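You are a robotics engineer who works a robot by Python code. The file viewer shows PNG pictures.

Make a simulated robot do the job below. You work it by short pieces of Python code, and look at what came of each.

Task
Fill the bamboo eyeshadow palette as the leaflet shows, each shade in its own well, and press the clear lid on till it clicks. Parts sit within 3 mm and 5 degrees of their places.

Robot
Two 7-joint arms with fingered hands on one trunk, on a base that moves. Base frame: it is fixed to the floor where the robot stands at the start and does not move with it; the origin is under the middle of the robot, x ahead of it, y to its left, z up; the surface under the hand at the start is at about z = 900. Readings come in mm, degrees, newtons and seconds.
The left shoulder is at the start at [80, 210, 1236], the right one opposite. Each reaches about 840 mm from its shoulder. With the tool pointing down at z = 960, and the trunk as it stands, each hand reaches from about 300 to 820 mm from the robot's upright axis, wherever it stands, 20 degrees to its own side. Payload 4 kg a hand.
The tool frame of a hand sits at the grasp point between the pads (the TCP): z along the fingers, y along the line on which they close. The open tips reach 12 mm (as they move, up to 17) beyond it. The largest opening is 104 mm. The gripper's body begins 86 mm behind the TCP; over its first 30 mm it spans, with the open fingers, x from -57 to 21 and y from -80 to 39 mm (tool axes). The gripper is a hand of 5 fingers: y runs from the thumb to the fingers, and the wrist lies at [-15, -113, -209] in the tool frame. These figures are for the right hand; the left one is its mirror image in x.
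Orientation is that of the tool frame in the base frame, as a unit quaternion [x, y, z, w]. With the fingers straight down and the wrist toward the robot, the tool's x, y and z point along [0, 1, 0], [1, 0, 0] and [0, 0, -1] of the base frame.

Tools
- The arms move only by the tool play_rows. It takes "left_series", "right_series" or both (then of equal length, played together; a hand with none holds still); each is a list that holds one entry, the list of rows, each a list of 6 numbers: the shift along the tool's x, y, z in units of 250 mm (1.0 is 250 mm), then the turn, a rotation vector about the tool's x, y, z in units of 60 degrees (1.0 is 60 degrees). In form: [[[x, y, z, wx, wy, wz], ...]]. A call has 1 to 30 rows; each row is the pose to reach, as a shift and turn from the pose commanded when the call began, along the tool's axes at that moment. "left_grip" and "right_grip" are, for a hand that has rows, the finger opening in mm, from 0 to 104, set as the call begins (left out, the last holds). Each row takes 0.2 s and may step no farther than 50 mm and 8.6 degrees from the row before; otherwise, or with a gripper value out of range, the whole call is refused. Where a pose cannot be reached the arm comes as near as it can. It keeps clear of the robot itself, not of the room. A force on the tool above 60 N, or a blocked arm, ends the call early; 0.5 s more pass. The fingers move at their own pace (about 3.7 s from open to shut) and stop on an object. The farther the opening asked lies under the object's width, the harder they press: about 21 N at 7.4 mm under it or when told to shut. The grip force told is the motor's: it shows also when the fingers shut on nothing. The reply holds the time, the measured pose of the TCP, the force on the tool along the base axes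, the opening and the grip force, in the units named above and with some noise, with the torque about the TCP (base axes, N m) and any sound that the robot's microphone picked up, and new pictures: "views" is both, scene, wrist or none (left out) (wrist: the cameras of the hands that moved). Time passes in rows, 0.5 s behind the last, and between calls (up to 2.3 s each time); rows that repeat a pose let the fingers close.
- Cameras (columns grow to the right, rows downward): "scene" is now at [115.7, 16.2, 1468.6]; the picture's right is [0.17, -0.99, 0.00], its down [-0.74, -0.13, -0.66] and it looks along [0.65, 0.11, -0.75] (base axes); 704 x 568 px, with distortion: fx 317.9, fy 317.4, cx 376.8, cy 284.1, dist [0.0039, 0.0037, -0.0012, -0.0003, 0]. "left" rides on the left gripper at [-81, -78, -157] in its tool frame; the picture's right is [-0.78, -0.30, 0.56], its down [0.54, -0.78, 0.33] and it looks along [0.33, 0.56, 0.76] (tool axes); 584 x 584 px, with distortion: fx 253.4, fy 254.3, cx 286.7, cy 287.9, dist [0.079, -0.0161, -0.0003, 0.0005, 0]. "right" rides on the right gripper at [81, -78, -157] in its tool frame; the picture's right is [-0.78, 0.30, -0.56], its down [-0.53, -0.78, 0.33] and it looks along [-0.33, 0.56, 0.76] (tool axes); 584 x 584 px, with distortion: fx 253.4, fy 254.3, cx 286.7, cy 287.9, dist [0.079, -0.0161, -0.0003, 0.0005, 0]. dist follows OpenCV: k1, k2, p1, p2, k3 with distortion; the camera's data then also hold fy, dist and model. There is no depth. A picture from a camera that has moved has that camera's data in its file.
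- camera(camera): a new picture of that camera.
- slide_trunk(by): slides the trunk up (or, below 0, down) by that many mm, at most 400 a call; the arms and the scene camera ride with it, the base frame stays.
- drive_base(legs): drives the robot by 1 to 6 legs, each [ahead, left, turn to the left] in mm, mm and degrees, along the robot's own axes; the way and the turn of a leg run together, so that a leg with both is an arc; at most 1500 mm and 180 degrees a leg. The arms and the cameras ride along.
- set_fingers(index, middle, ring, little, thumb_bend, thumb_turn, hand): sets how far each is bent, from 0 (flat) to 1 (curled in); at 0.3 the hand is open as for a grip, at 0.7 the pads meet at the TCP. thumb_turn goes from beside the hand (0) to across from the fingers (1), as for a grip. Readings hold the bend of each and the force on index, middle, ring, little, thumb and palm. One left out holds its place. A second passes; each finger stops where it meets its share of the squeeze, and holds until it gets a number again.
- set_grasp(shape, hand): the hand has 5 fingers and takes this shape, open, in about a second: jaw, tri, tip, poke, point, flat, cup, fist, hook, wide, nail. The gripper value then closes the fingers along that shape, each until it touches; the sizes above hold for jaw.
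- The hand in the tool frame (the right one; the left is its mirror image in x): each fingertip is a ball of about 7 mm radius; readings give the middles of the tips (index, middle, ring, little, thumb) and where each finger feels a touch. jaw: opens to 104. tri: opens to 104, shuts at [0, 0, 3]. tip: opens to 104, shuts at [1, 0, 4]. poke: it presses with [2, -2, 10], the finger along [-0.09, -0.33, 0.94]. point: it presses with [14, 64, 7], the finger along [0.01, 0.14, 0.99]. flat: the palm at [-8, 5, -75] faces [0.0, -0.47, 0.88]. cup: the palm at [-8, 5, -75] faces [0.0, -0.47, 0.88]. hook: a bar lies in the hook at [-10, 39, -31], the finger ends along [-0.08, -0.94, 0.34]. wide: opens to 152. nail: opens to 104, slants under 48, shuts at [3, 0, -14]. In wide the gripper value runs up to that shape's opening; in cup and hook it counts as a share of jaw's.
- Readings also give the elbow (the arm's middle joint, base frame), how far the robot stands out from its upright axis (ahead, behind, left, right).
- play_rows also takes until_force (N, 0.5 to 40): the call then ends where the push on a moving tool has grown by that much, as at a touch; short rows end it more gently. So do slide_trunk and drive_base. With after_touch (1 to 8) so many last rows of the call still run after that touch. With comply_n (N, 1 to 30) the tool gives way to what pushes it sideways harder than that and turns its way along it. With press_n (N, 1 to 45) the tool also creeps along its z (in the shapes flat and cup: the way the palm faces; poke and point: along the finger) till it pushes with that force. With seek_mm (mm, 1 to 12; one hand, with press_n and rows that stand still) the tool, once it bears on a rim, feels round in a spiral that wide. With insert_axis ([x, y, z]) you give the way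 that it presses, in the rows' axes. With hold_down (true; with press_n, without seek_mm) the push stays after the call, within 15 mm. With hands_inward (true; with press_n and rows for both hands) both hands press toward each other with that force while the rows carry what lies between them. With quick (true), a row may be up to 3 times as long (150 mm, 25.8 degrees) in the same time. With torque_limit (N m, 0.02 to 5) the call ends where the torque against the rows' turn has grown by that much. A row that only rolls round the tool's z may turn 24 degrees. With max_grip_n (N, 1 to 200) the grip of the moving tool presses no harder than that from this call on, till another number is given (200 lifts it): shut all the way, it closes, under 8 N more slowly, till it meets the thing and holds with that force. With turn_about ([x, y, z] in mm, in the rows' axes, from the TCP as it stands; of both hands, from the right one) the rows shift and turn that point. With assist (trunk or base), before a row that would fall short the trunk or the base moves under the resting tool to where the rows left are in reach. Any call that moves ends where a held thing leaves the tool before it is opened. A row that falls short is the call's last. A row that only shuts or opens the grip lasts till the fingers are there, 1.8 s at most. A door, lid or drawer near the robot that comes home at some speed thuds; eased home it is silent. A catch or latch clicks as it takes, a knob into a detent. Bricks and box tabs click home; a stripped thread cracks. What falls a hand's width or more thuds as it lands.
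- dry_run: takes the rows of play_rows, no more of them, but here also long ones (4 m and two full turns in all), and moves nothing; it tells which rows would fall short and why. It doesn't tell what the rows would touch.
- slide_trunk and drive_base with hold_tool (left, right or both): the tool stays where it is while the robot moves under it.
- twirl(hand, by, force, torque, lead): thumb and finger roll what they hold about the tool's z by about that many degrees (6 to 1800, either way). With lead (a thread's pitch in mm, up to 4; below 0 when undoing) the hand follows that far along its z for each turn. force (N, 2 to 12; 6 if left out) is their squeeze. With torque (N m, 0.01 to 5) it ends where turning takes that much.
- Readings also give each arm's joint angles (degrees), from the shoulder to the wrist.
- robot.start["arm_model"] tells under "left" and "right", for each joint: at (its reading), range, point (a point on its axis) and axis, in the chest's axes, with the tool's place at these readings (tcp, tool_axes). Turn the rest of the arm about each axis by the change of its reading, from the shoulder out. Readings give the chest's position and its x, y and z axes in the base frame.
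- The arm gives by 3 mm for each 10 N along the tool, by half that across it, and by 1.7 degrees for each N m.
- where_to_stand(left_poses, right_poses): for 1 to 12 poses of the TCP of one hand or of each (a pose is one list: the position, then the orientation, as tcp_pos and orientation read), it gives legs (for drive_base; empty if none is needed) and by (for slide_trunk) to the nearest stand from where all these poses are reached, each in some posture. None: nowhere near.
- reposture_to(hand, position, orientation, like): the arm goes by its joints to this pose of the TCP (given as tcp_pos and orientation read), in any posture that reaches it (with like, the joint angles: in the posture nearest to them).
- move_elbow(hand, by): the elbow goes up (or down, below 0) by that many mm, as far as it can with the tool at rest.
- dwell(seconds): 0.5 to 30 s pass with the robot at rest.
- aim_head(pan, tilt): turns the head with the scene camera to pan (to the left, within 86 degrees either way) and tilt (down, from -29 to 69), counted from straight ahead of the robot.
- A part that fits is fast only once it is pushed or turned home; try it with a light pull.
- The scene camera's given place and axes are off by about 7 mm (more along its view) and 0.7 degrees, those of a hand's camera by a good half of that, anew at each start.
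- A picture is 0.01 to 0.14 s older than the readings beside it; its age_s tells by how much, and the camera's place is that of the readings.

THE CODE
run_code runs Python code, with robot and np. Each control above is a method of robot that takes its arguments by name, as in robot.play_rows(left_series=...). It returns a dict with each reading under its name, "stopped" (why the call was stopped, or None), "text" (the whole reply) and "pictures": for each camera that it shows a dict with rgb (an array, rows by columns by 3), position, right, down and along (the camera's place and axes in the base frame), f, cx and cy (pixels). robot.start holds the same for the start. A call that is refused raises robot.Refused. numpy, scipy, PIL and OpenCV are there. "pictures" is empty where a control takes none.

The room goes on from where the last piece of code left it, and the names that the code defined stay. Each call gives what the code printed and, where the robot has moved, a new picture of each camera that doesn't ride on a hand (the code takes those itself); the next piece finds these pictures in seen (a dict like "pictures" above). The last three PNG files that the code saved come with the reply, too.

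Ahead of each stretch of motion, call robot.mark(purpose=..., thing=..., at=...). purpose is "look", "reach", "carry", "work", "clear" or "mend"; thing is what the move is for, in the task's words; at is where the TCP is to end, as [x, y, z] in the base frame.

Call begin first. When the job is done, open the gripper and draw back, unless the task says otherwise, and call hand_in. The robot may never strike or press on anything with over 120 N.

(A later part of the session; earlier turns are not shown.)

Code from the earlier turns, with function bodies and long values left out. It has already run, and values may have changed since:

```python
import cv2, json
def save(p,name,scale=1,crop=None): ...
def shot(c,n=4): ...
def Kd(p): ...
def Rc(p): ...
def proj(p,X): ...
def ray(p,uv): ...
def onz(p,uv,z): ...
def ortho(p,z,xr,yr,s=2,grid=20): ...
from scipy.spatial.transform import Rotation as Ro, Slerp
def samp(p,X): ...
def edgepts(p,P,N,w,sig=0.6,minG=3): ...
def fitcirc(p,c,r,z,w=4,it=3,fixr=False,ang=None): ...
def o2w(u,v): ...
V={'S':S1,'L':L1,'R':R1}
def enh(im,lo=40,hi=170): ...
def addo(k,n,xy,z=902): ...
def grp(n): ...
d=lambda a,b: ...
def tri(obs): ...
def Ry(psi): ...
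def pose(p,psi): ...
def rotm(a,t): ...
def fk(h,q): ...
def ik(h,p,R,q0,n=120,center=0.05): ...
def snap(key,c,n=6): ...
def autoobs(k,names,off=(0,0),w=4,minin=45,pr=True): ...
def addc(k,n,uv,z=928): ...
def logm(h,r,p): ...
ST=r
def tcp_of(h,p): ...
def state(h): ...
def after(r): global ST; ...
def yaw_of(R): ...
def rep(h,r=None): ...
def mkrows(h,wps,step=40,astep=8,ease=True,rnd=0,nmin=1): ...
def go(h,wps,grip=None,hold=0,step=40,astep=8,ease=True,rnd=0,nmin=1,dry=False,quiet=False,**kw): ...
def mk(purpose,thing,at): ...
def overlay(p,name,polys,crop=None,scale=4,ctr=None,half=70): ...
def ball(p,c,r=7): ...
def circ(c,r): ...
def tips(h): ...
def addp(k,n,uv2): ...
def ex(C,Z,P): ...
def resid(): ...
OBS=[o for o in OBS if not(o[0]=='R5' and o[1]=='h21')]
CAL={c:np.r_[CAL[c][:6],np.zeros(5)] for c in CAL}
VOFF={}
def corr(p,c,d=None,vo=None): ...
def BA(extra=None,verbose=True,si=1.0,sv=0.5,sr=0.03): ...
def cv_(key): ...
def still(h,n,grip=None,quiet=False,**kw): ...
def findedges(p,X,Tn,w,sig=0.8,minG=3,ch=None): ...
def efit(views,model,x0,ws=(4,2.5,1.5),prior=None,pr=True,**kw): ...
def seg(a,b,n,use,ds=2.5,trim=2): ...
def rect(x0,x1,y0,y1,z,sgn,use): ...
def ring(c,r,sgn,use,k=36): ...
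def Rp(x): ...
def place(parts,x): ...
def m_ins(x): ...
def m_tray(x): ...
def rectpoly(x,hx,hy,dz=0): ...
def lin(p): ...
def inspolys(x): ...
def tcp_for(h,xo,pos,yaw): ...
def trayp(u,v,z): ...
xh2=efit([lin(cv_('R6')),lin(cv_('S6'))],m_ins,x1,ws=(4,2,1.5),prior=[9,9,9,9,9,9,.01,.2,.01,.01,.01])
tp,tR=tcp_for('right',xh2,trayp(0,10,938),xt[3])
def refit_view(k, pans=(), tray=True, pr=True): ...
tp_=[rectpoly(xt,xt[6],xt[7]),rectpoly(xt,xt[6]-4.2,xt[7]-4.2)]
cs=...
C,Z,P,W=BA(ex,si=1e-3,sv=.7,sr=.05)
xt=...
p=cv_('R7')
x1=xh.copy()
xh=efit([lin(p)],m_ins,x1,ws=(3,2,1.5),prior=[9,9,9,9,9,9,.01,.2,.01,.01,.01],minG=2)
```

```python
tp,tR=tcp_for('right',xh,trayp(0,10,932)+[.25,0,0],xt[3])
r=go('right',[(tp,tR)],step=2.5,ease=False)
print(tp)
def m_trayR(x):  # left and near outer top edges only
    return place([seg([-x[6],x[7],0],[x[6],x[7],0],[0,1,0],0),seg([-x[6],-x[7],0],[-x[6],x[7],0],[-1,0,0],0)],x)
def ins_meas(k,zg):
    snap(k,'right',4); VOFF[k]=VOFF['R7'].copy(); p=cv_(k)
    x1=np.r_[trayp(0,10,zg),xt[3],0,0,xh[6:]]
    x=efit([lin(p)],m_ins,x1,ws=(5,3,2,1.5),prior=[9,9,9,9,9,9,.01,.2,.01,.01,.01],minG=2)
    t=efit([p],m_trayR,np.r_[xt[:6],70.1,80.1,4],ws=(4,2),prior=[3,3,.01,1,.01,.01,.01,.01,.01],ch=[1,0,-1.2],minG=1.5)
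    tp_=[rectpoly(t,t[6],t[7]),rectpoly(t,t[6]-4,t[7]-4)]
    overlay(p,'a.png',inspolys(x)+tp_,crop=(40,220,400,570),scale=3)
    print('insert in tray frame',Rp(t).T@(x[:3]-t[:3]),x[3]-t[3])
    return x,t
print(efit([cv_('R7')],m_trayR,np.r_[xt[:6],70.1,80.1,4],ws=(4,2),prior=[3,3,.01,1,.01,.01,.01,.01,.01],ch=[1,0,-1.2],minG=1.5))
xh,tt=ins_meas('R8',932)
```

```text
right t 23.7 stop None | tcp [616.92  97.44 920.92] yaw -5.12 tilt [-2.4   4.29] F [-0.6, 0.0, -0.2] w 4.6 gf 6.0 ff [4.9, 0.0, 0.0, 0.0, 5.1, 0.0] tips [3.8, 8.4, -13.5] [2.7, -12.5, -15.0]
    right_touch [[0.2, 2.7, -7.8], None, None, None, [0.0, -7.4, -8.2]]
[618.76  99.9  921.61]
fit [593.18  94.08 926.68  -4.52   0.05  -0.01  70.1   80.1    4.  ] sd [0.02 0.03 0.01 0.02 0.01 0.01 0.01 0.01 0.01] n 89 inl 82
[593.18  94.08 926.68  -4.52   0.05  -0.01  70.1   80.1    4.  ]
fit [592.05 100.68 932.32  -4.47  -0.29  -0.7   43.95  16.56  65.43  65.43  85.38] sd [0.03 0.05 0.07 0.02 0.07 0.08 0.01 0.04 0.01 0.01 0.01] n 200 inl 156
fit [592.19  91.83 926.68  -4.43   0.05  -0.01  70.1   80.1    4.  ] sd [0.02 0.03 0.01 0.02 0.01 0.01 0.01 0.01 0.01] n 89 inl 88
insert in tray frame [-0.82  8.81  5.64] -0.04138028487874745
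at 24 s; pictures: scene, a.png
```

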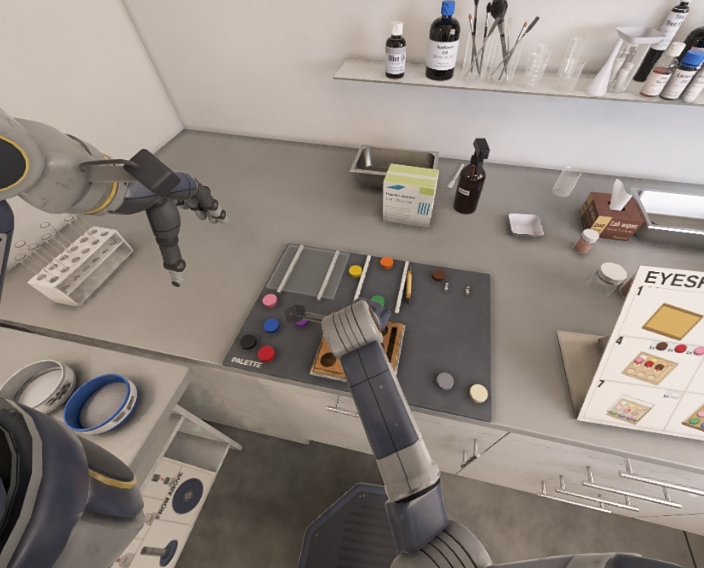

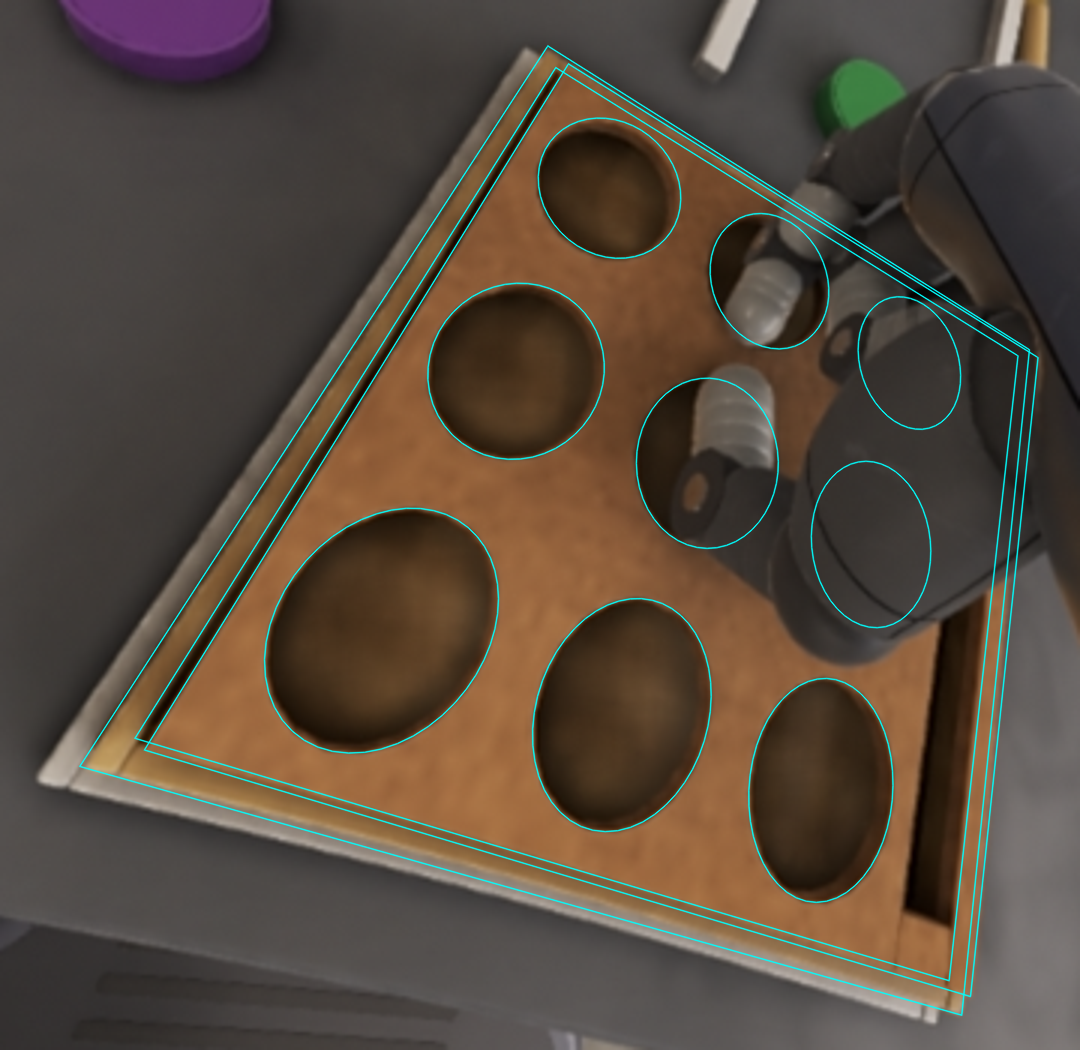

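```python
dxy=Rp(tt)@np.array([0.82,1.19,0])
p0,Ra=state('right')
r=go('right',[(p0+dxy+[0,0,-.3],None),(p0+dxy+[0,0,-16.5],None)],step=1.6,ease=False,until_force=2.5)
print(p0)
xh,tt=ins_meas('R9',932.3+state('right')[0][2]-p0[2])
```

```text
right t 26.6 stop stopped in row 12 (right hand): the force on the tool changed by as much as was asked; the commanded pose now lies on the row's line, as far along as the tool got | tcp [618.23 102.12 908.77] yaw -5.21 tilt [-2.33  4.33] F [-0.2, -0.1, -0.2] w 4.6 gf 5.5 ff [5.2, 0.0, 0.0, 0.0, 5.6, 0.0] tips [3.8, 8.4, -13.5] [2.7, -12.5, -15.0]
    right_touch [[-0.8, 2.8, -7.8], None, None, None, [-0.8, -7.9, -7.7]]
[616.92  97.44 920.92]
fit [593.35 105.24 918.53  -4.31  -0.19  -0.33  43.96  16.51  65.43  65.43  85.38] sd [0.03 0.05 0.09 0.03 0.08 0.12 0.01 0.04 0.01 0.01 0.01] n 171 inl 141
fit [592.3   95.16 926.68  -4.47   0.05  -0.01  70.1   80.1    4.  ] sd [0.02 0.03 0.01 0.02 0.01 0.01 0.01 0.01 0.01] n 89 inl 89
insert in tray frame [ 0.25 10.12 -8.16] 0.15695286377623763
at 27 s; pictures: scene, a.png
```

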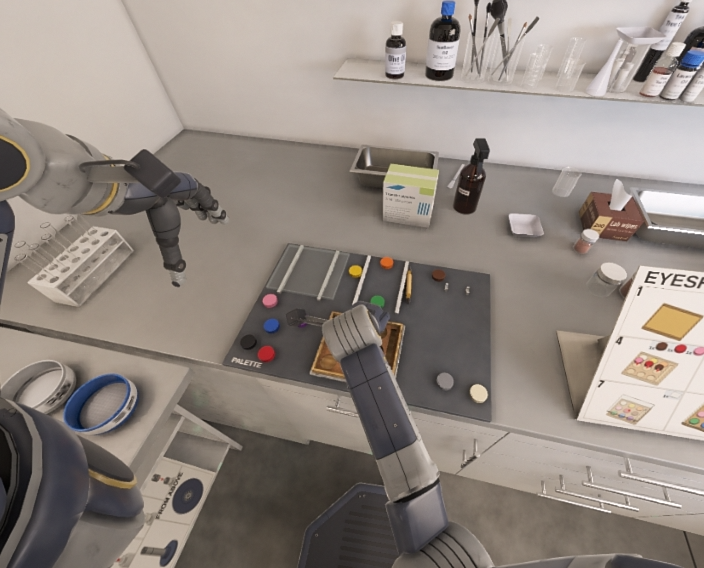

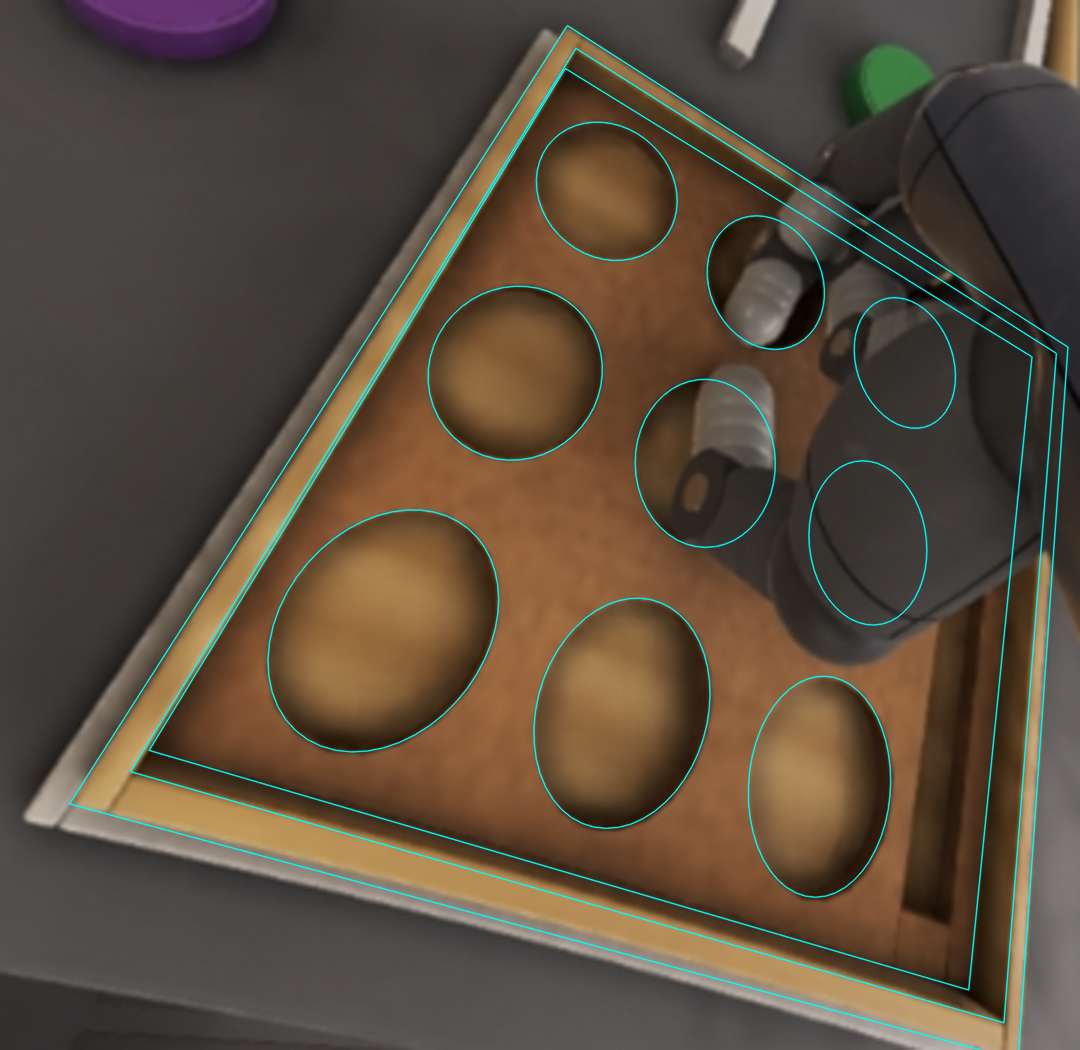

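```python
p0,Ra=state('right')
mk("clear","cork insert",[600,60,975])
def play(h,rows,grip=None,quiet=False,**kw):
    a={h+'_series':[rows]}
    if grip is not None: a[h+'_grip']=float(grip)
    r=robot.play_rows(**a,**kw); after(r)
    if not quiet: rep(h,r)
    return r
def relrow(h,dv):
    Ra=state(h)[1]; return list(map(float,np.r_[Ra.T@np.array(dv,float)/250,0,0,0]))
rows=[[0.]*6]*3+[relrow('right',[0,0,3])]+mkrows('right',[(p0+[0,0,35],None),([600,60,975],-3)],step=30,rnd=.4)
r=play('right',rows,grip=15)
r=robot.set_grasp(shape='tip',hand='right'); after(r); rep('right'); print(r['right_fingertips'])
snap('R10','right',4); snap('L10','left',4); save(V['R10'],'r.png',2)
cw=trayp(44,54,930)
go('right',[([529,-146,960],-10),([529,-146,925],-10),([560,-50,965],-25),(cw+[0,0,20],-49.4),(cw,-49.4)],dry=True,step=50)
```

```text
right t 29.4 stop None | tcp [601.42  58.42 974.3 ] yaw -2.85 tilt [0.11 0.54] F [0.9, -0.2, 0.0] w 15.7 gf 0.0 ff [0.0, 0.0, 0.0, 0.1, 0.1, 0.1] tips [2.8, 15.8, -13.4] [3.6, -15.5, -15.3]
right t 30.3 stop None | tcp [601.48  58.56 973.74] yaw -2.86 tilt [0.02 0.49] F [0.5, -0.6, 0.1] w 91.3 gf 0.1 ff [0.0, 0.1, 0.1, 0.0, 0.0, 0.0] tips [0.2, 55.8, 3.0] [2.4, -58.3, 2.1]
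[[0.2, 55.8, 3.0], [-8.4, -2.6, -47.9], [-24.8, -6.8, -56.3], [-35.8, -8.2, -62.4], [2.4, -58.3, 2.1]]
every row is in reach
right fingertips at the last pose, as now bent (base frame): [[678.0, 100.0, 929.0], [632.0, 141.0, 978.0], [617.0, 133.0, 986.0], [608.0, 127.0, 992.0], [602.0, 189.0, 928.0]]
at 34 s; pictures: scene, r.png
```

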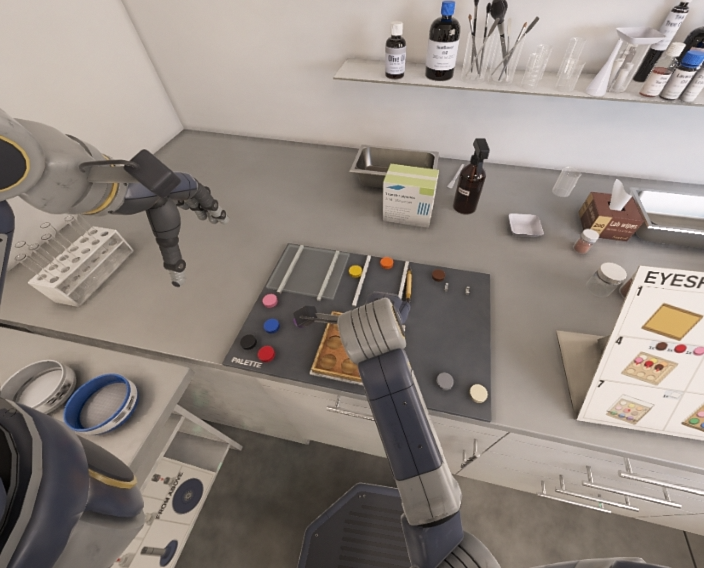

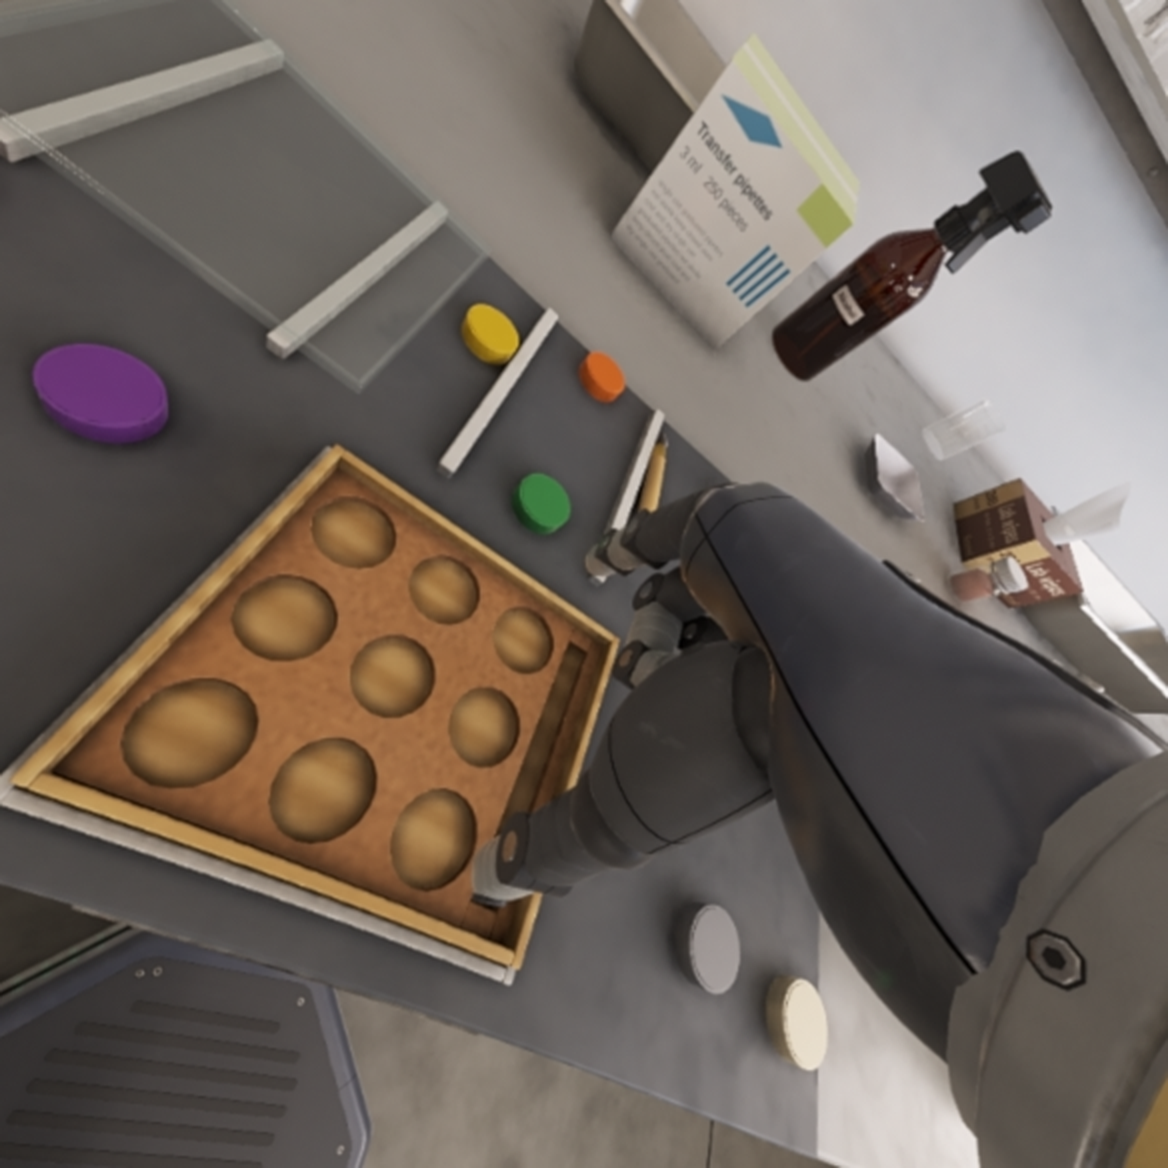

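```python
autoobs('R10','purple yellow orange green grey cream'.split(),w=3)
C,Z,P,W=BA(ex,si=1e-3,sv=1.0,sr=.05); CAL.update(C); VOFF.update(W); print(W['R10'])
xt=efit([lin(cv_(k)) for k in('R','R2','R4','R5','L','L2','S4')],m_tray,xt,ws=(2,1.5,1.2),prior=[5,5,3,5,.02,.02,3,3,2],minG=2)
xt10=efit([lin(cv_('R10'))],m_tray,xt,ws=(3,1.5,1.2),prior=[5,5,.3,5,.02,.02,.2,.2,.2],minG=2)
def m_wells(x,skip=()): return place([ring([i*x[6],j*x[6],0],x[7],-1,-1) for i in(-1,0,1) for j in(-1,0,1) if (i,j) not in skip],x)
xw=efit([lin(cv_('R10'))],m_wells,np.r_[trayp(0,10,918.5),-4.3,0,0,43.96,16.5],ws=(3,1.5,1.2),prior=[5,5,3,3,1,1,.01,.2],minG=1)
def meas(h): return tcp_of(h,robot.camera(camera=h)['pictures'][h])
CMD={h:meas(h) for h in('left','right')}
CMD['right']=(CMD['right'][0]+VOFF['R10'][:3],CMD['right'][1]); CMD['left']=(CMD['left'][0]+VOFF['L2'][:3],CMD['left'][1])
def state(h): return CMD[h][0].copy(),CMD[h][1].copy()
def upd(h,rows,r,kw):
    p0,Ra=CMD[h]; row=np.array(rows[-1]); pm,Rm=meas(h)
    pp=p0+Ra@row[:3]*250; Rq=Ra@Ro.from_rotvec(np.radians(row[3:]*60)).as_matrix()
    if r['stopped']:
        path=np.array([p0]+[p0+Ra@np.array(q[:3])*250 for q in rows]); t=np.linspace(0,len(rows),400)
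        D=np.stack([np.interp(t,np.arange(len(path)),path[:,k]) for k in range(3)],1); pp=D[np.linalg.norm(D-pm,axis=1).argmin()]
        if np.degrees(Ro.from_matrix(Rq.T@Rm).magnitude())>1: Rq=Rm
    if 'press_n' in kw: pp=np.r_[pp[:2],pm[2]]
    e=pm-pp; g=0.3 if np.linalg.norm(e)<5 else 1
    if g==1: print('!! pose differs',e)
    CMD[h]=(pp+g*e,Rq@Ro.from_rotvec((0.7 if g<1 else 1)*Ro.from_matrix(Rq.T@Rm).as_rotvec()).as_matrix()); return e
def play(h,rows,grip=None,quiet=False,**kw):
    a={h+'_series':[rows]}
    if grip is not None: a[h+'_grip']=float(grip)
    r=robot.play_rows(**a,**kw); after(r); e=upd(h,rows,r,kw)
    if not quiet: rep(h,r); print('    meas-pred',e)
    return r
def go(h,wps,grip=None,hold=0,step=40,astep=8,ease=True,rnd=0,nmin=1,dry=False,quiet=False,**kw):
    rows=mkrows(h,wps,step,astep,ease,rnd,nmin); rows+=[rows[-1]]*hold
    if dry: print(robot.dry_run(**{h+'_series':[rows]})['text']); return
    return play(h,rows,grip,quiet,**kw)
def still(h,n,grip=None,quiet=False,**kw): return play(h,[[0.]*6]*n,grip,quiet,**kw)
def hsnap(k,h,n=4):
    snap(k,h,n); VOFF[k]=np.r_[CMD[h][0]-tcp_of(h,V[k])[0],0,0,0]; return cv_(k)
def rep(h,r=None):
    r=r or ST; p,R=state(h)
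    print(h,'t',r['time'],'stop',(r['stopped'] or '')[:70],'| tcp',p,'yaw %.2f'%yaw_of(R),'tilt',np.degrees(R[:2,2]),'F',r[h+'_contact_force'],'w',r[h+'_width'],'ff',r[h+'_finger forces'],'tips',r[h+'_fingertips'][0],r[h+'_fingertips'][4])
    for k in r:
        if any(s in k for s in ('sound',h+'_touch',h+'_mean','heard')): print('   ',k,r[k])
psi=5
tg=P['cream']+Ry(psi)@np.array([-1-4.5,0,0])
mk("reach","cream shade",[tg[0],tg[1],923.5])
r=go('right',[([tg[0],tg[1],965],psi),([tg[0],tg[1],938],psi)],grip=42,step=35,rnd=.7)
print(r['right_joint angles'],r['right_elbow'])
p=hsnap('R11','right'); T=tips('right')
print(fitcirc(p,P['cream'],16.1,920.6,w=3),P['cream'])
overlay(p,'a.png',[ball(p,t) for t in T]+[circ(P['cream'],16.1)],ctr=np.mean(T,0),scale=6,half=85);
```

```text
R10 purple [645.34 233.32] [ 1.04 -0.52] 16.14 0.09 71 True
R10 yellow [801.09 138.89] [ 0.75 -0.53] 16.4 0.18 70 True
R10 orange [839.07  64.35] [ 0.34 -0.62] 15.9 0.29 69 True
R10 green [714.74  72.11] [ 0.7  -0.59] 16.29 0.1 70 True
R10 grey [544.87 -83.57] [ 0.37 -0.57] 16.25 0.11 72 True
R10 cream [ 529.33 -146.69] [ 0.39 -0.57] 16.27 0.1 72 True
scene [-1.08  2.36 12.2   0.24 -0.01  0.3   0.   -0.   -0.   -0.   -0.  ] 
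    sd [1.45 1.09 1.78 0.07 0.11 0.11 0.   0.   0.   0.   0.  ]
left [-0.04  1.21  0.4  -0.04  0.12  0.18  0.    0.   -0.   -0.    0.  ] 
    sd [1.29 1.11 1.45 0.1  0.09 0.11 0.   0.   0.   0.   0.  ]
right [ 1.45 -2.23  8.08 -0.03  0.34  0.07  0.   -0.   -0.   -0.    0.  ] 
    sd [0.67 0.67 0.91 0.08 0.06 0.1  0.   0.   0.   0.   0.  ]
{'h': (915.1, 0.4), 'lNR': (920.5, 2.0), 'm': (908.0, 1.3), 'pan': (920.7, 0.4), 'r': (918.4, 0.9), 't': (926.6, 0.5)} cost 64.23568674311807
[-0.62  0.35 -0.12 -0.   -0.02  0.05]
fit [592.8   93.12 926.69  -4.36   0.06  -0.02  70.35  80.27   4.38] sd [0.03 0.03 0.04 0.02 0.02 0.02 0.04 0.05 0.06] n 932 inl 830
fit [593.81  93.48 926.31  -4.37   0.06  -0.02  70.07  80.1    4.38] sd [0.08 0.06 0.24 0.02 0.02 0.02 0.09 0.1  0.2 ] n 157 inl 155
fit [594.55 104.   919.09  -4.57   0.11   0.06  43.96  16.53] sd [0.05 0.04 0.2  0.04 0.2  0.23 0.01 0.04] n 141 inl 139
right t 38.2 stop  | tcp [ 529.35 -152.33  938.48] yaw 5.04 tilt [0.11 0.06] F [-0.2, -0.3, 1.0] w 42.7 ff [0.0, 0.0, 0.0, 0.0, 0.0, 0.0] tips [-0.5, 28.1, 4.0] [0.2, -29.1, 2.7]
    meas-pred [-0.35 -1.12  1.61]
[-75.3, -31.5, 45.4, 128.4, 1.1, -73.2, 35.8] [201.4, -370.6, 1060.2]
(array([ 528.06, -145.84]), np.float64(16.18083353628026), np.float64(0.09722319255299716), 67) [ 528.98 -146.51  920.67]
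at 38 s; pictures: scene, a.png
```

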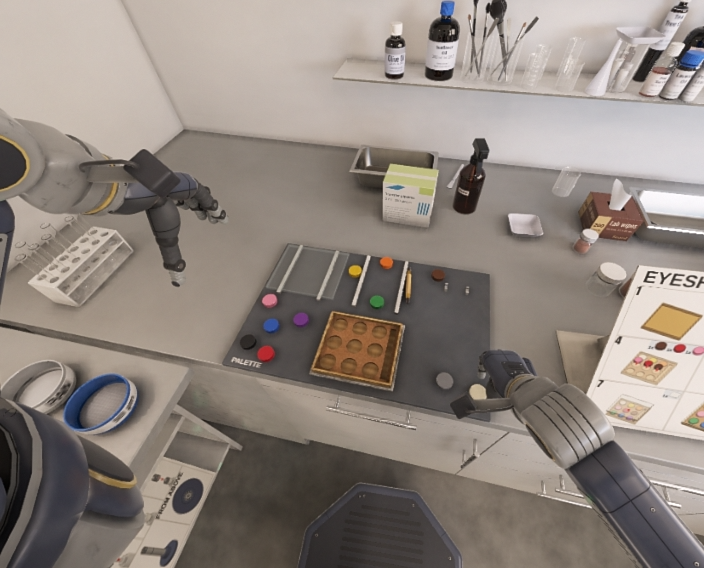

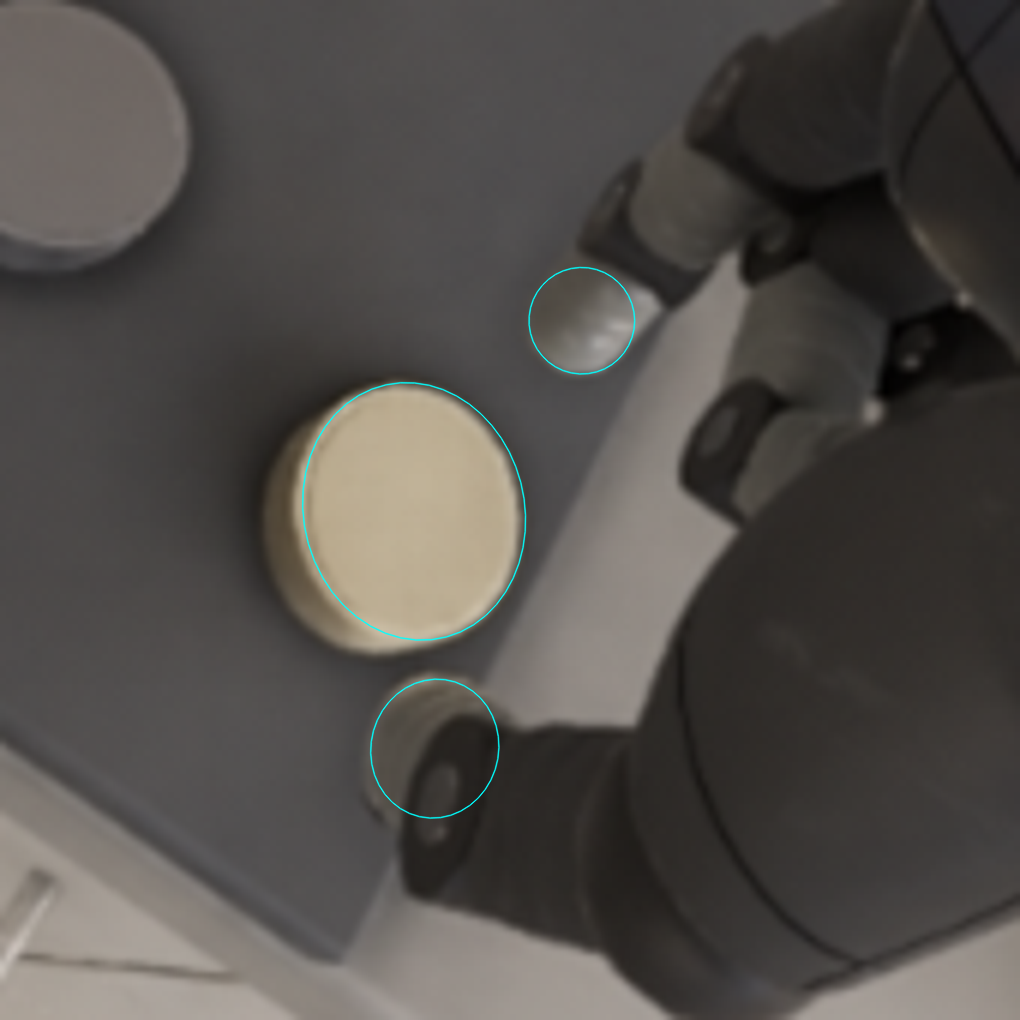

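```python
snap('S11','scene',4)
c=np.r_[528.06,-145.84,0]
tg=c+Ry(psi)@np.array([-4.3,0.5,0]); tg[2]=923.4
r=go('right',[(tg,psi)],step=7)
r=still('right',4,grip=0,max_grip_n=5)
p=hsnap('R12','right'); T=tips('right')
def m_pan(x): return place([ring([0,0,0],x[6],1,-1,60),ring([0,0,-x[7]],x[6],1,1,60)],x)
def panpolys(x): return [circ([0,0,-dz],x[6])@Rp(x).T+x[:3] for dz in (0,x[7])]
xp=efit([lin(p)],m_pan,np.r_[c[:2],920.6,0,0,0,16,10],ws=(4,2,1.5),prior=[5,5,.01,.01,.01,.01,.5,2],minG=1.5)
overlay(p,'a.png',[ball(p,t) for t in T]+panpolys(xp),ctr=np.mean(T,0),scale=8,half=60);
```

```text
right t 39.4 stop  | tcp [ 528.86 -150.67  923.4 ] yaw 4.92 tilt [0.19 0.  ] F [-0.3, 0.1, 0.1] w 42.7 ff [0.0, 0.0, 0.0, 0.2, 0.0, 0.0] tips [-0.5, 28.1, 4.0] [0.2, -29.1, 2.7]
    meas-pred [-0.26 -1.98 -0.  ]
right t 41.3 stop  | tcp [ 528.74 -151.07  923.34] yaw 4.92 tilt [0.26 0.01] F [-1.2, 0.9, -0.1] w 26.6 ff [3.9, 0.1, 0.0, 0.0, 4.0, 0.0] tips [-0.1, 20.0, 4.6] [-0.2, -21.5, 2.9]
    right_mean force [0.11, -0.06, 0.39]
    right_touch [[1.0, 15.4, 3.9], None, None, None, [2.7, -17.3, 3.1]]
    meas-pred [-0.4  -1.33 -0.2 ]
fit [ 526.81 -146.9   920.6     0.     -0.      0.     15.94    9.36] sd [0.1  0.09 0.01 0.01 0.01 0.01 0.07 0.39] n 56 inl 56
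at 41 s; pictures: scene, a.png
```

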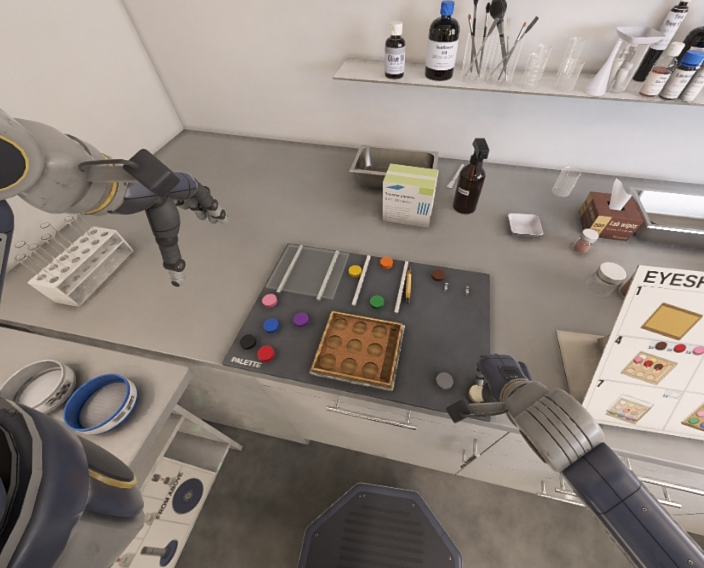

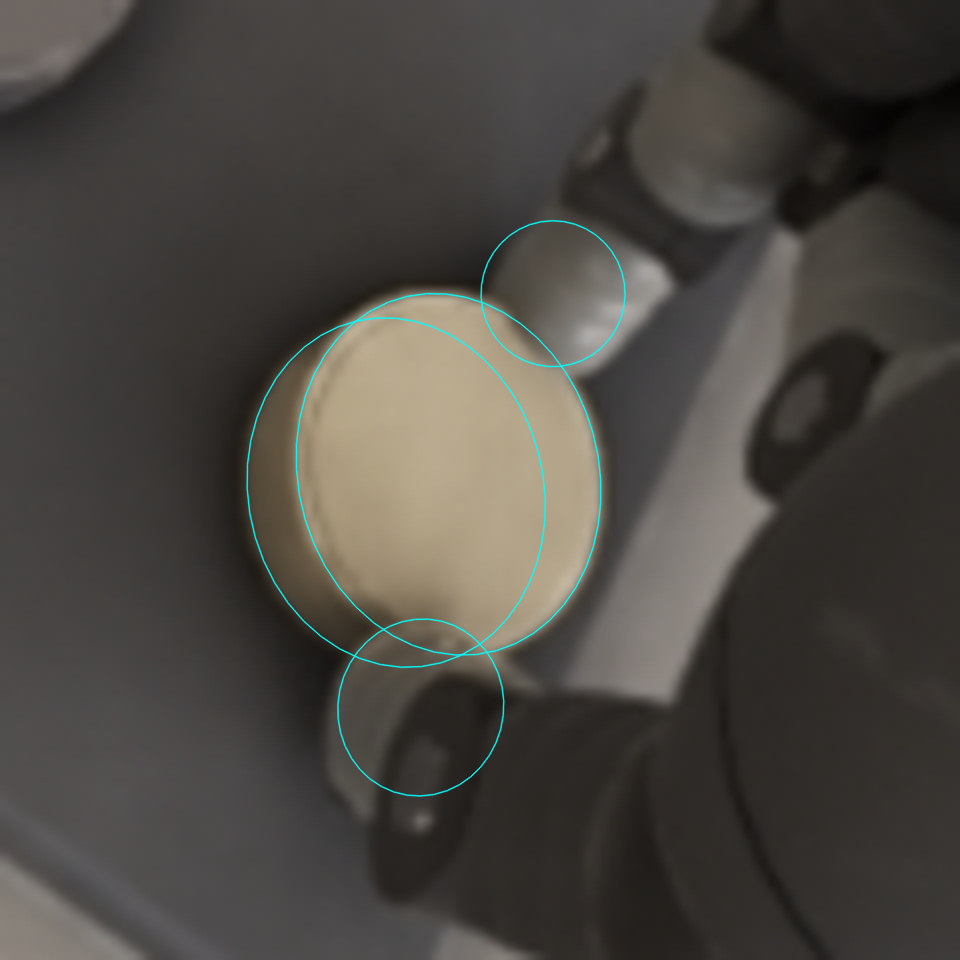

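```python
def well(i,j,z=919.0): return np.r_[(xw[:3]+Rp(xw)@np.array([i*43.96,j*43.96,0]))[:2],z]
xw=np.r_[593.9,103.6,919.0,-4.55,0,0,43.96,16.5]
def play2(rl,rr,lg=None,rg=None,**kw):
    n=max(len(rl),len(rr)); rl=rl+[rl[-1]]*(n-len(rl)); rr=rr+[rr[-1]]*(n-len(rr))
    a=dict(left_series=[rl],right_series=[rr])
    if lg is not None: a['left_grip']=float(lg)
    if rg is not None: a['right_grip']=float(rg)
    r=robot.play_rows(**a,**kw); after(r)
    for h,rows in(('left',rl),('right',rr)):
        e=upd(h,rows,r,kw); rep(h,r); print('    meas-pred',e)
    return r
p0,Ra=state('right'); INH=Ra.T@(xp[:3]-p0); print(INH)
psi2=-49.4
tg=well(1,1,932.5)-Ry(psi2)@INH
mk("carry","cream shade",tg-[0,0,7])
rr=mkrows('right',[(p0+[0,0,35],None),(np.r_[tg[:2],958],psi2),(tg,psi2)],step=32,rnd=.6)
rl=mkrows('left',[([640,400,1190],-30)],step=20)
print(len(rr),len(rl))
r=play2(rl,rr)
p=hsnap('R13','right'); save(p,'r.png',2)
```

```text
[ 4.33 -1.58  2.73]
13 8
left t 45.0 stop  | tcp [ 639.87  399.63 1190.79] yaw -30.08 tilt [-0.09  0.14] F [-0.6, -0.5, -0.5] w 103.7 ff [0.0, 0.0, 0.1, 0.0, 0.0, 0.0] tips [-5.5, 58.0, 2.9] [-0.2, -59.2, 2.7]
    meas-pred [-0.42 -1.24  2.65]
right t 45.0 stop  | tcp [638.89 140.16 935.46] yaw -49.19 tilt [-0.2  -0.16] F [-0.3, 0.3, -0.1] w 26.4 ff [4.5, 0.0, 0.1, 0.0, 4.3, 0.1] tips [0.0, 18.8, 4.9] [-1.3, -22.4, 3.3]
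    right_touch [[0.6, 14.8, 4.6], None, None, None, [0.4, -16.8, 3.4]]
    meas-pred [-0.18  0.8   0.75]
at 45 s; pictures: scene, r.png
```

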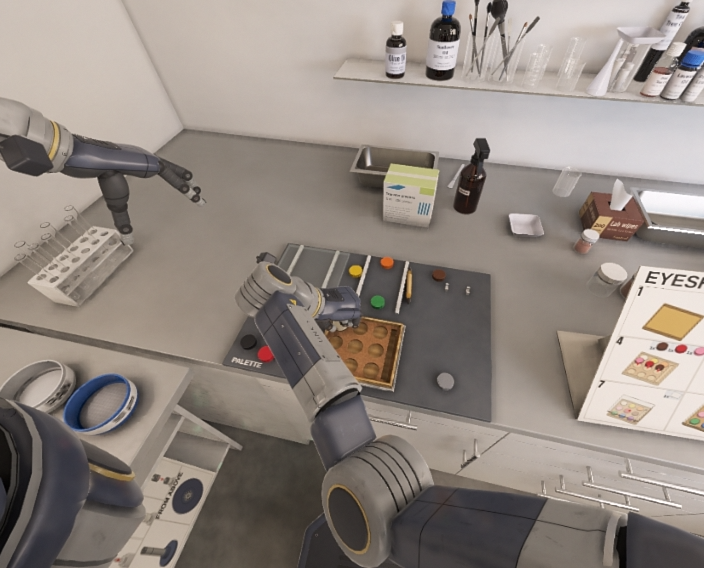

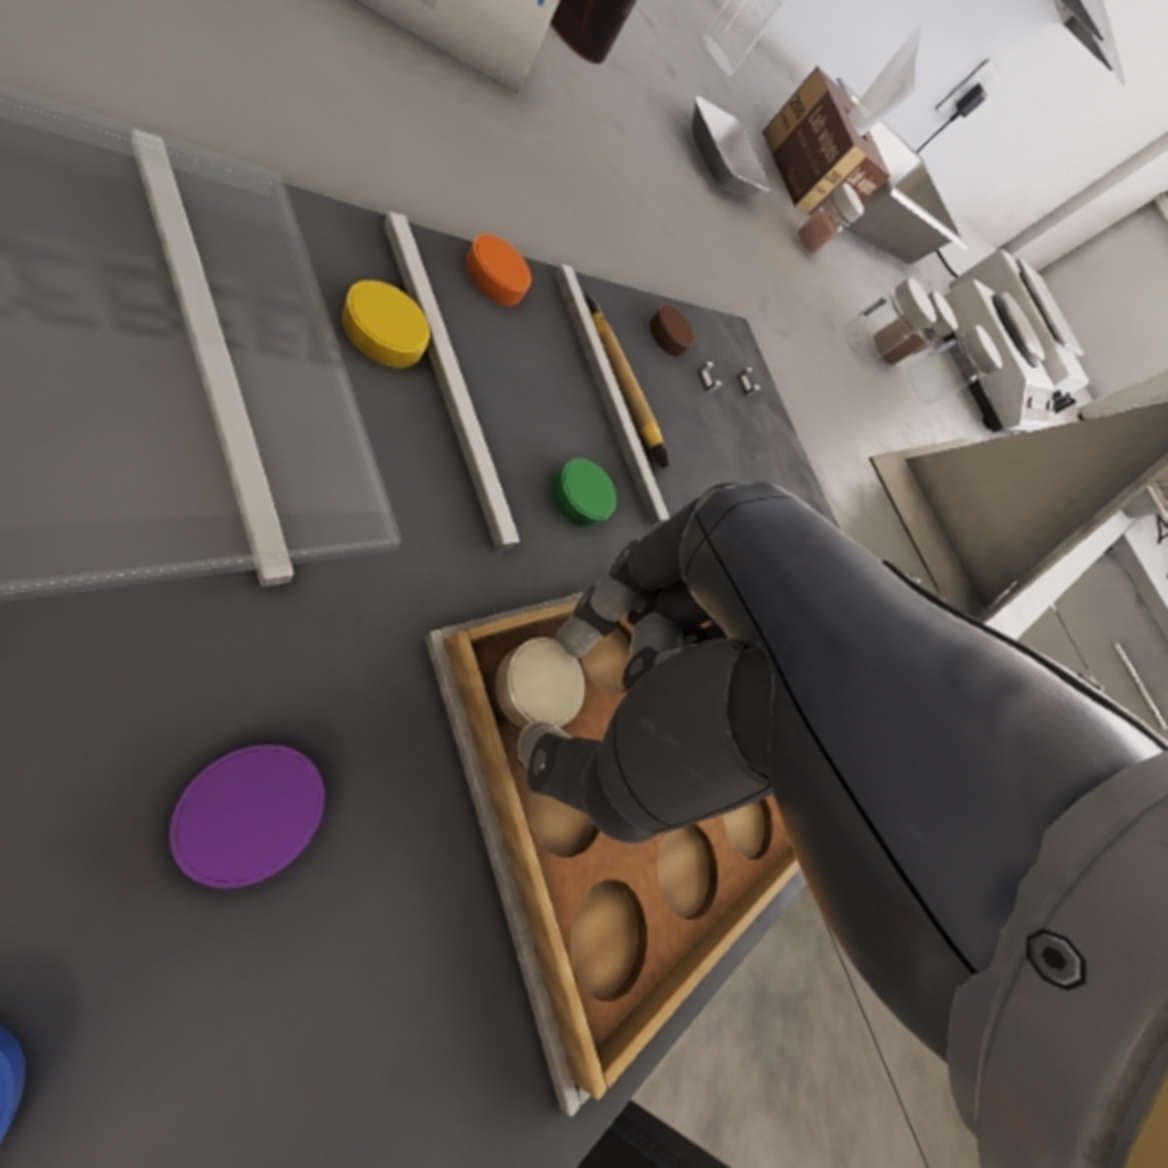

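```python
HM={'right':np.array([(552,630),(615,545),(700,476),(775,474),(1168,735),(1168,1168),(995,1168),(942,1000),(775,808),(640,850),(585,815),(512,780),(514,722),(560,722),(598,735),(620,690),(620,640),(575,662)])/2}
HM['left']=np.c_[573.4-HM['right'][:,0],HM['right'][:,1]]
_fe=findedges
def findedges(p,X,Tn,w,**kw):
    E,n,ok=_fe(p,X,Tn,w,**kw)
    if p.get('mask') is not None:
        uv=np.clip(np.round(proj(p,X)),0,583).astype(int); ok&=p['mask'][uv[:,1],uv[:,0]]==0
    return E,n,ok
def masked(p,h,polys=(),dil=3):
    m=np.zeros((584,584),np.uint8); cv2.fillPoly(m,[HM[h].astype(np.int32)],1)
    for X in polys: cv2.fillConvexPoly(m,cv2.convexHull(proj(p,X).astype(np.int32)),1)
    q=lin(p); q['mask']=cv2.dilate(m,np.ones((dil,dil),np.uint8)); return q
xt[4:]=[0,0,70.1,80.1,4.2]; xt[:3]=[593.2,93.1,926.5]
FILLED=[]; ONMAT=['yellow','orange','pink','red','brown','green','blue','purple','grey']
def locate(k,h,held=None,pr=True):
    p=cv_(k); q=masked(p,h,[np.concatenate(panpolys(held))] if held is not None else [],7); c=xw[:3].copy()
    near=[n for n in ONMAT if np.linalg.norm(P[n]-p['position'])<330 and n not in('brown','grey')]
    base=[np.concatenate(a) for a in zip(*([m_tray(xt)]+([m_wells(xw,FILLED)] if len(FILLED)<9 else [])+[ring(P[n],15.95,1,-1,16) for n in near]))]
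    def model(x):
        R=Rp(x); return (base[0]-c)@R.T+c+x[:3],base[1]@R.T,base[2]@R.T,base[3]
    x=efit([q],model,np.zeros(6),ws=(3,2,1.5,1.2),prior=[2,2,2,.2,.03,.03],minG=1,pr=pr)
    return (lambda X:(np.array(X)-c)@Rp(x).T+c+x[:3]),x
def aim(k,h,ij,show=True):
    p=hsnap(k,h); p0,Ra=state(h); x0=np.r_[p0+Ra@INH,0,0,0,xp[6:]]
    x=efit([masked(p,h)],m_pan,x0,ws=(4,2,1.5),prior=[3,3,.2,.01,3,3,.05,.05],minG=1)
    Tm,xl=locate(k,h,x); w=Tm(well(*ij)); b=x[:3]+Rp(x)@[0,0,-x[7]]
    if show: overlay(p,'a.png',panpolys(x)+[Tm(circ(well(i,j),16.5)) for i in(-1,0,1) for j in(-1,0,1) if (i,j)!=ij]+[Tm(rectpoly(xt,70.1,80.1)),Tm(rectpoly(xt,65.9,75.9))],ctr=(x[:3]*2+xw[:3])/3,half=130,scale=4)
    print('in hand',Ra.T@(x[:3]-p0),'well - bottom',w-b); return w-b,x
dv,xq=aim('R13','right',(1,1))
overlay(cv_('R13'),'b.png',panpolys(xq),ctr=xq[:3],half=45,scale=10);
```

```text
fit [640.86 144.15 932.68  -0.     0.5    1.2   15.93   9.36] sd [0.13 0.15 0.19 0.01 0.99 1.48 0.04 0.05] n 45 inl 45
fit [-0.08 -0.4  -0.06  0.01 -0.02 -0.  ] sd [0.05 0.05 0.06 0.02 0.03 0.02] n 163 inl 137
in hand [ 4.11 -1.73  2.75] well - bottom [ 0.45 -0.69 -4.4 ]
at 45 s; pictures: a.png, b.png
```

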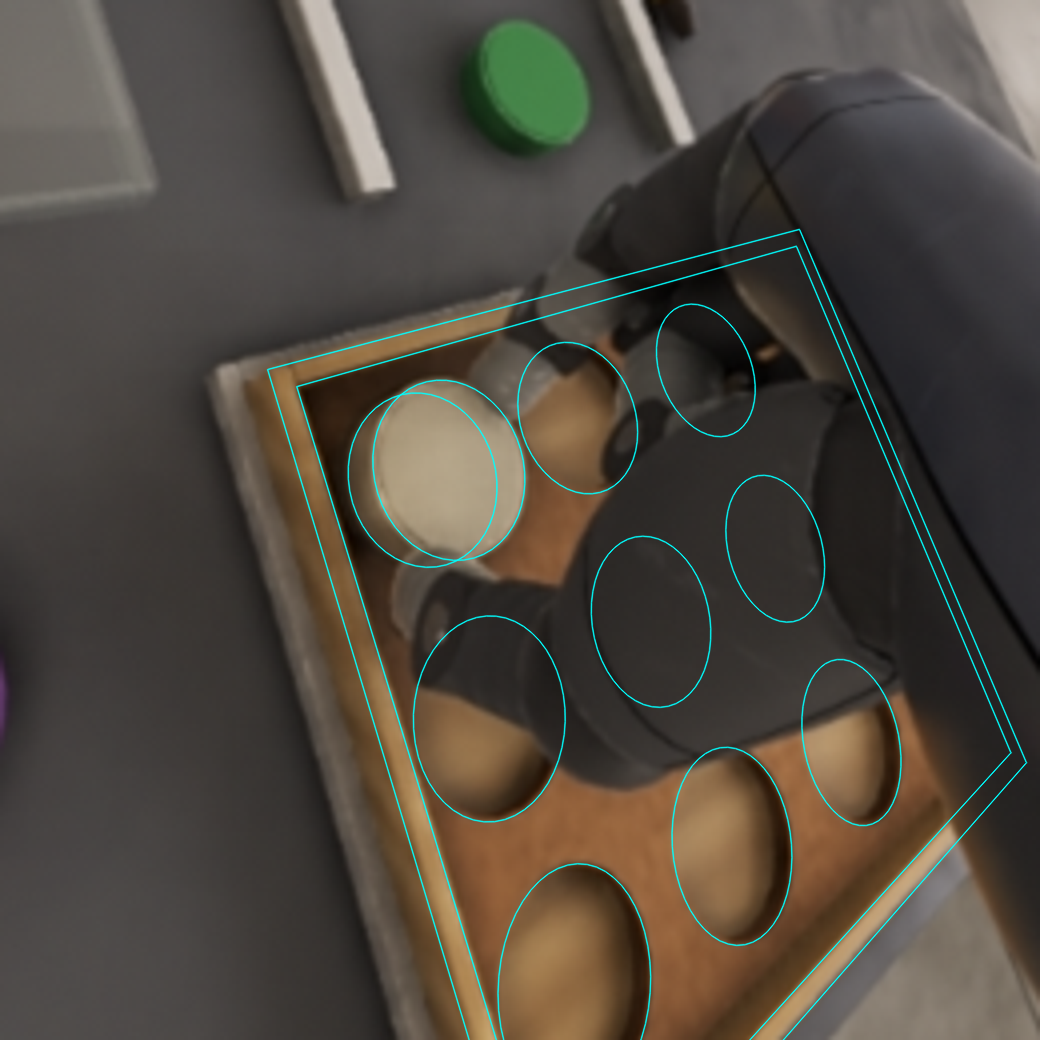

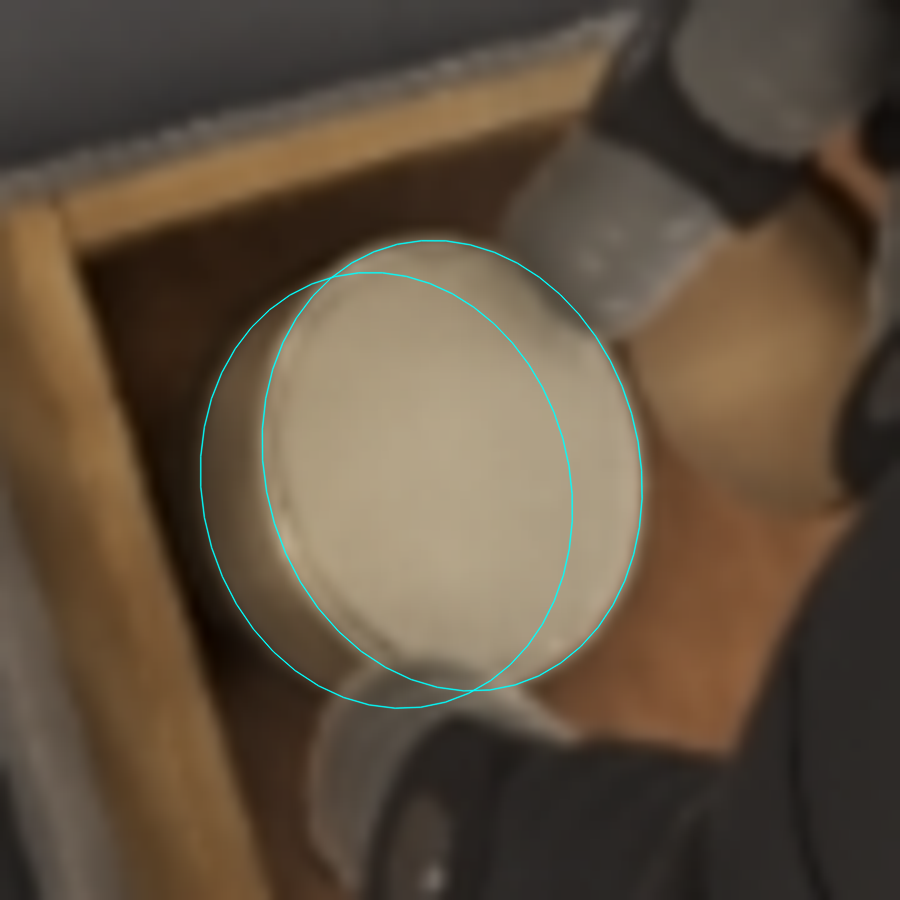

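```python
def sink(h,dv,depth=5.0,f=2):
    p0,Ra=state(h); a=p0+[dv[0],dv[1],-0.8]
    return go(h,[(a,None),(np.r_[a[:2],p0[2]+dv[2]-depth],None)],step=1.4,ease=False,until_force=f)
r=sink('right',[0.35,-0.65,-4.2])
dv,xq=aim('R14','right',(1,1))
overlay(cv_('R14'),'b.png',[],ctr=xq[:3],half=45,scale=10);
```

```text
right t 46.5 stop stopped in row 5 (right hand): the force on the tool changed by as muc | tcp [639.12 139.66 931.58] yaw -49.16 tilt [-0.33 -0.21] F [0.4, -0.8, -0.1] w 26.6 ff [5.0, 0.0, 0.0, 0.0, 4.8, 0.1] tips [0.0, 18.8, 4.9] [-0.1, -21.9, 2.9]
    right_touch [[1.5, 15.5, 3.6], None, None, None, [2.4, -17.4, 2.7]]
    meas-pred [-0.42  0.48 -0.01]
fit [641.05 143.84 928.78  -0.     0.04   0.87  15.92   9.36] sd [0.13 0.16 0.19 0.01 1.01 1.44 0.04 0.05] n 41 inl 40
fit [-0.9  -0.1  -0.   -0.02 -0.01  0.03] sd [0.04 0.05 0.06 0.02 0.03 0.02] n 160 inl 136
in hand [ 4.22 -1.9   2.77] well - bottom [-0.59 -0.03 -0.46]
at 47 s; pictures: scene, a.png, b.png
```

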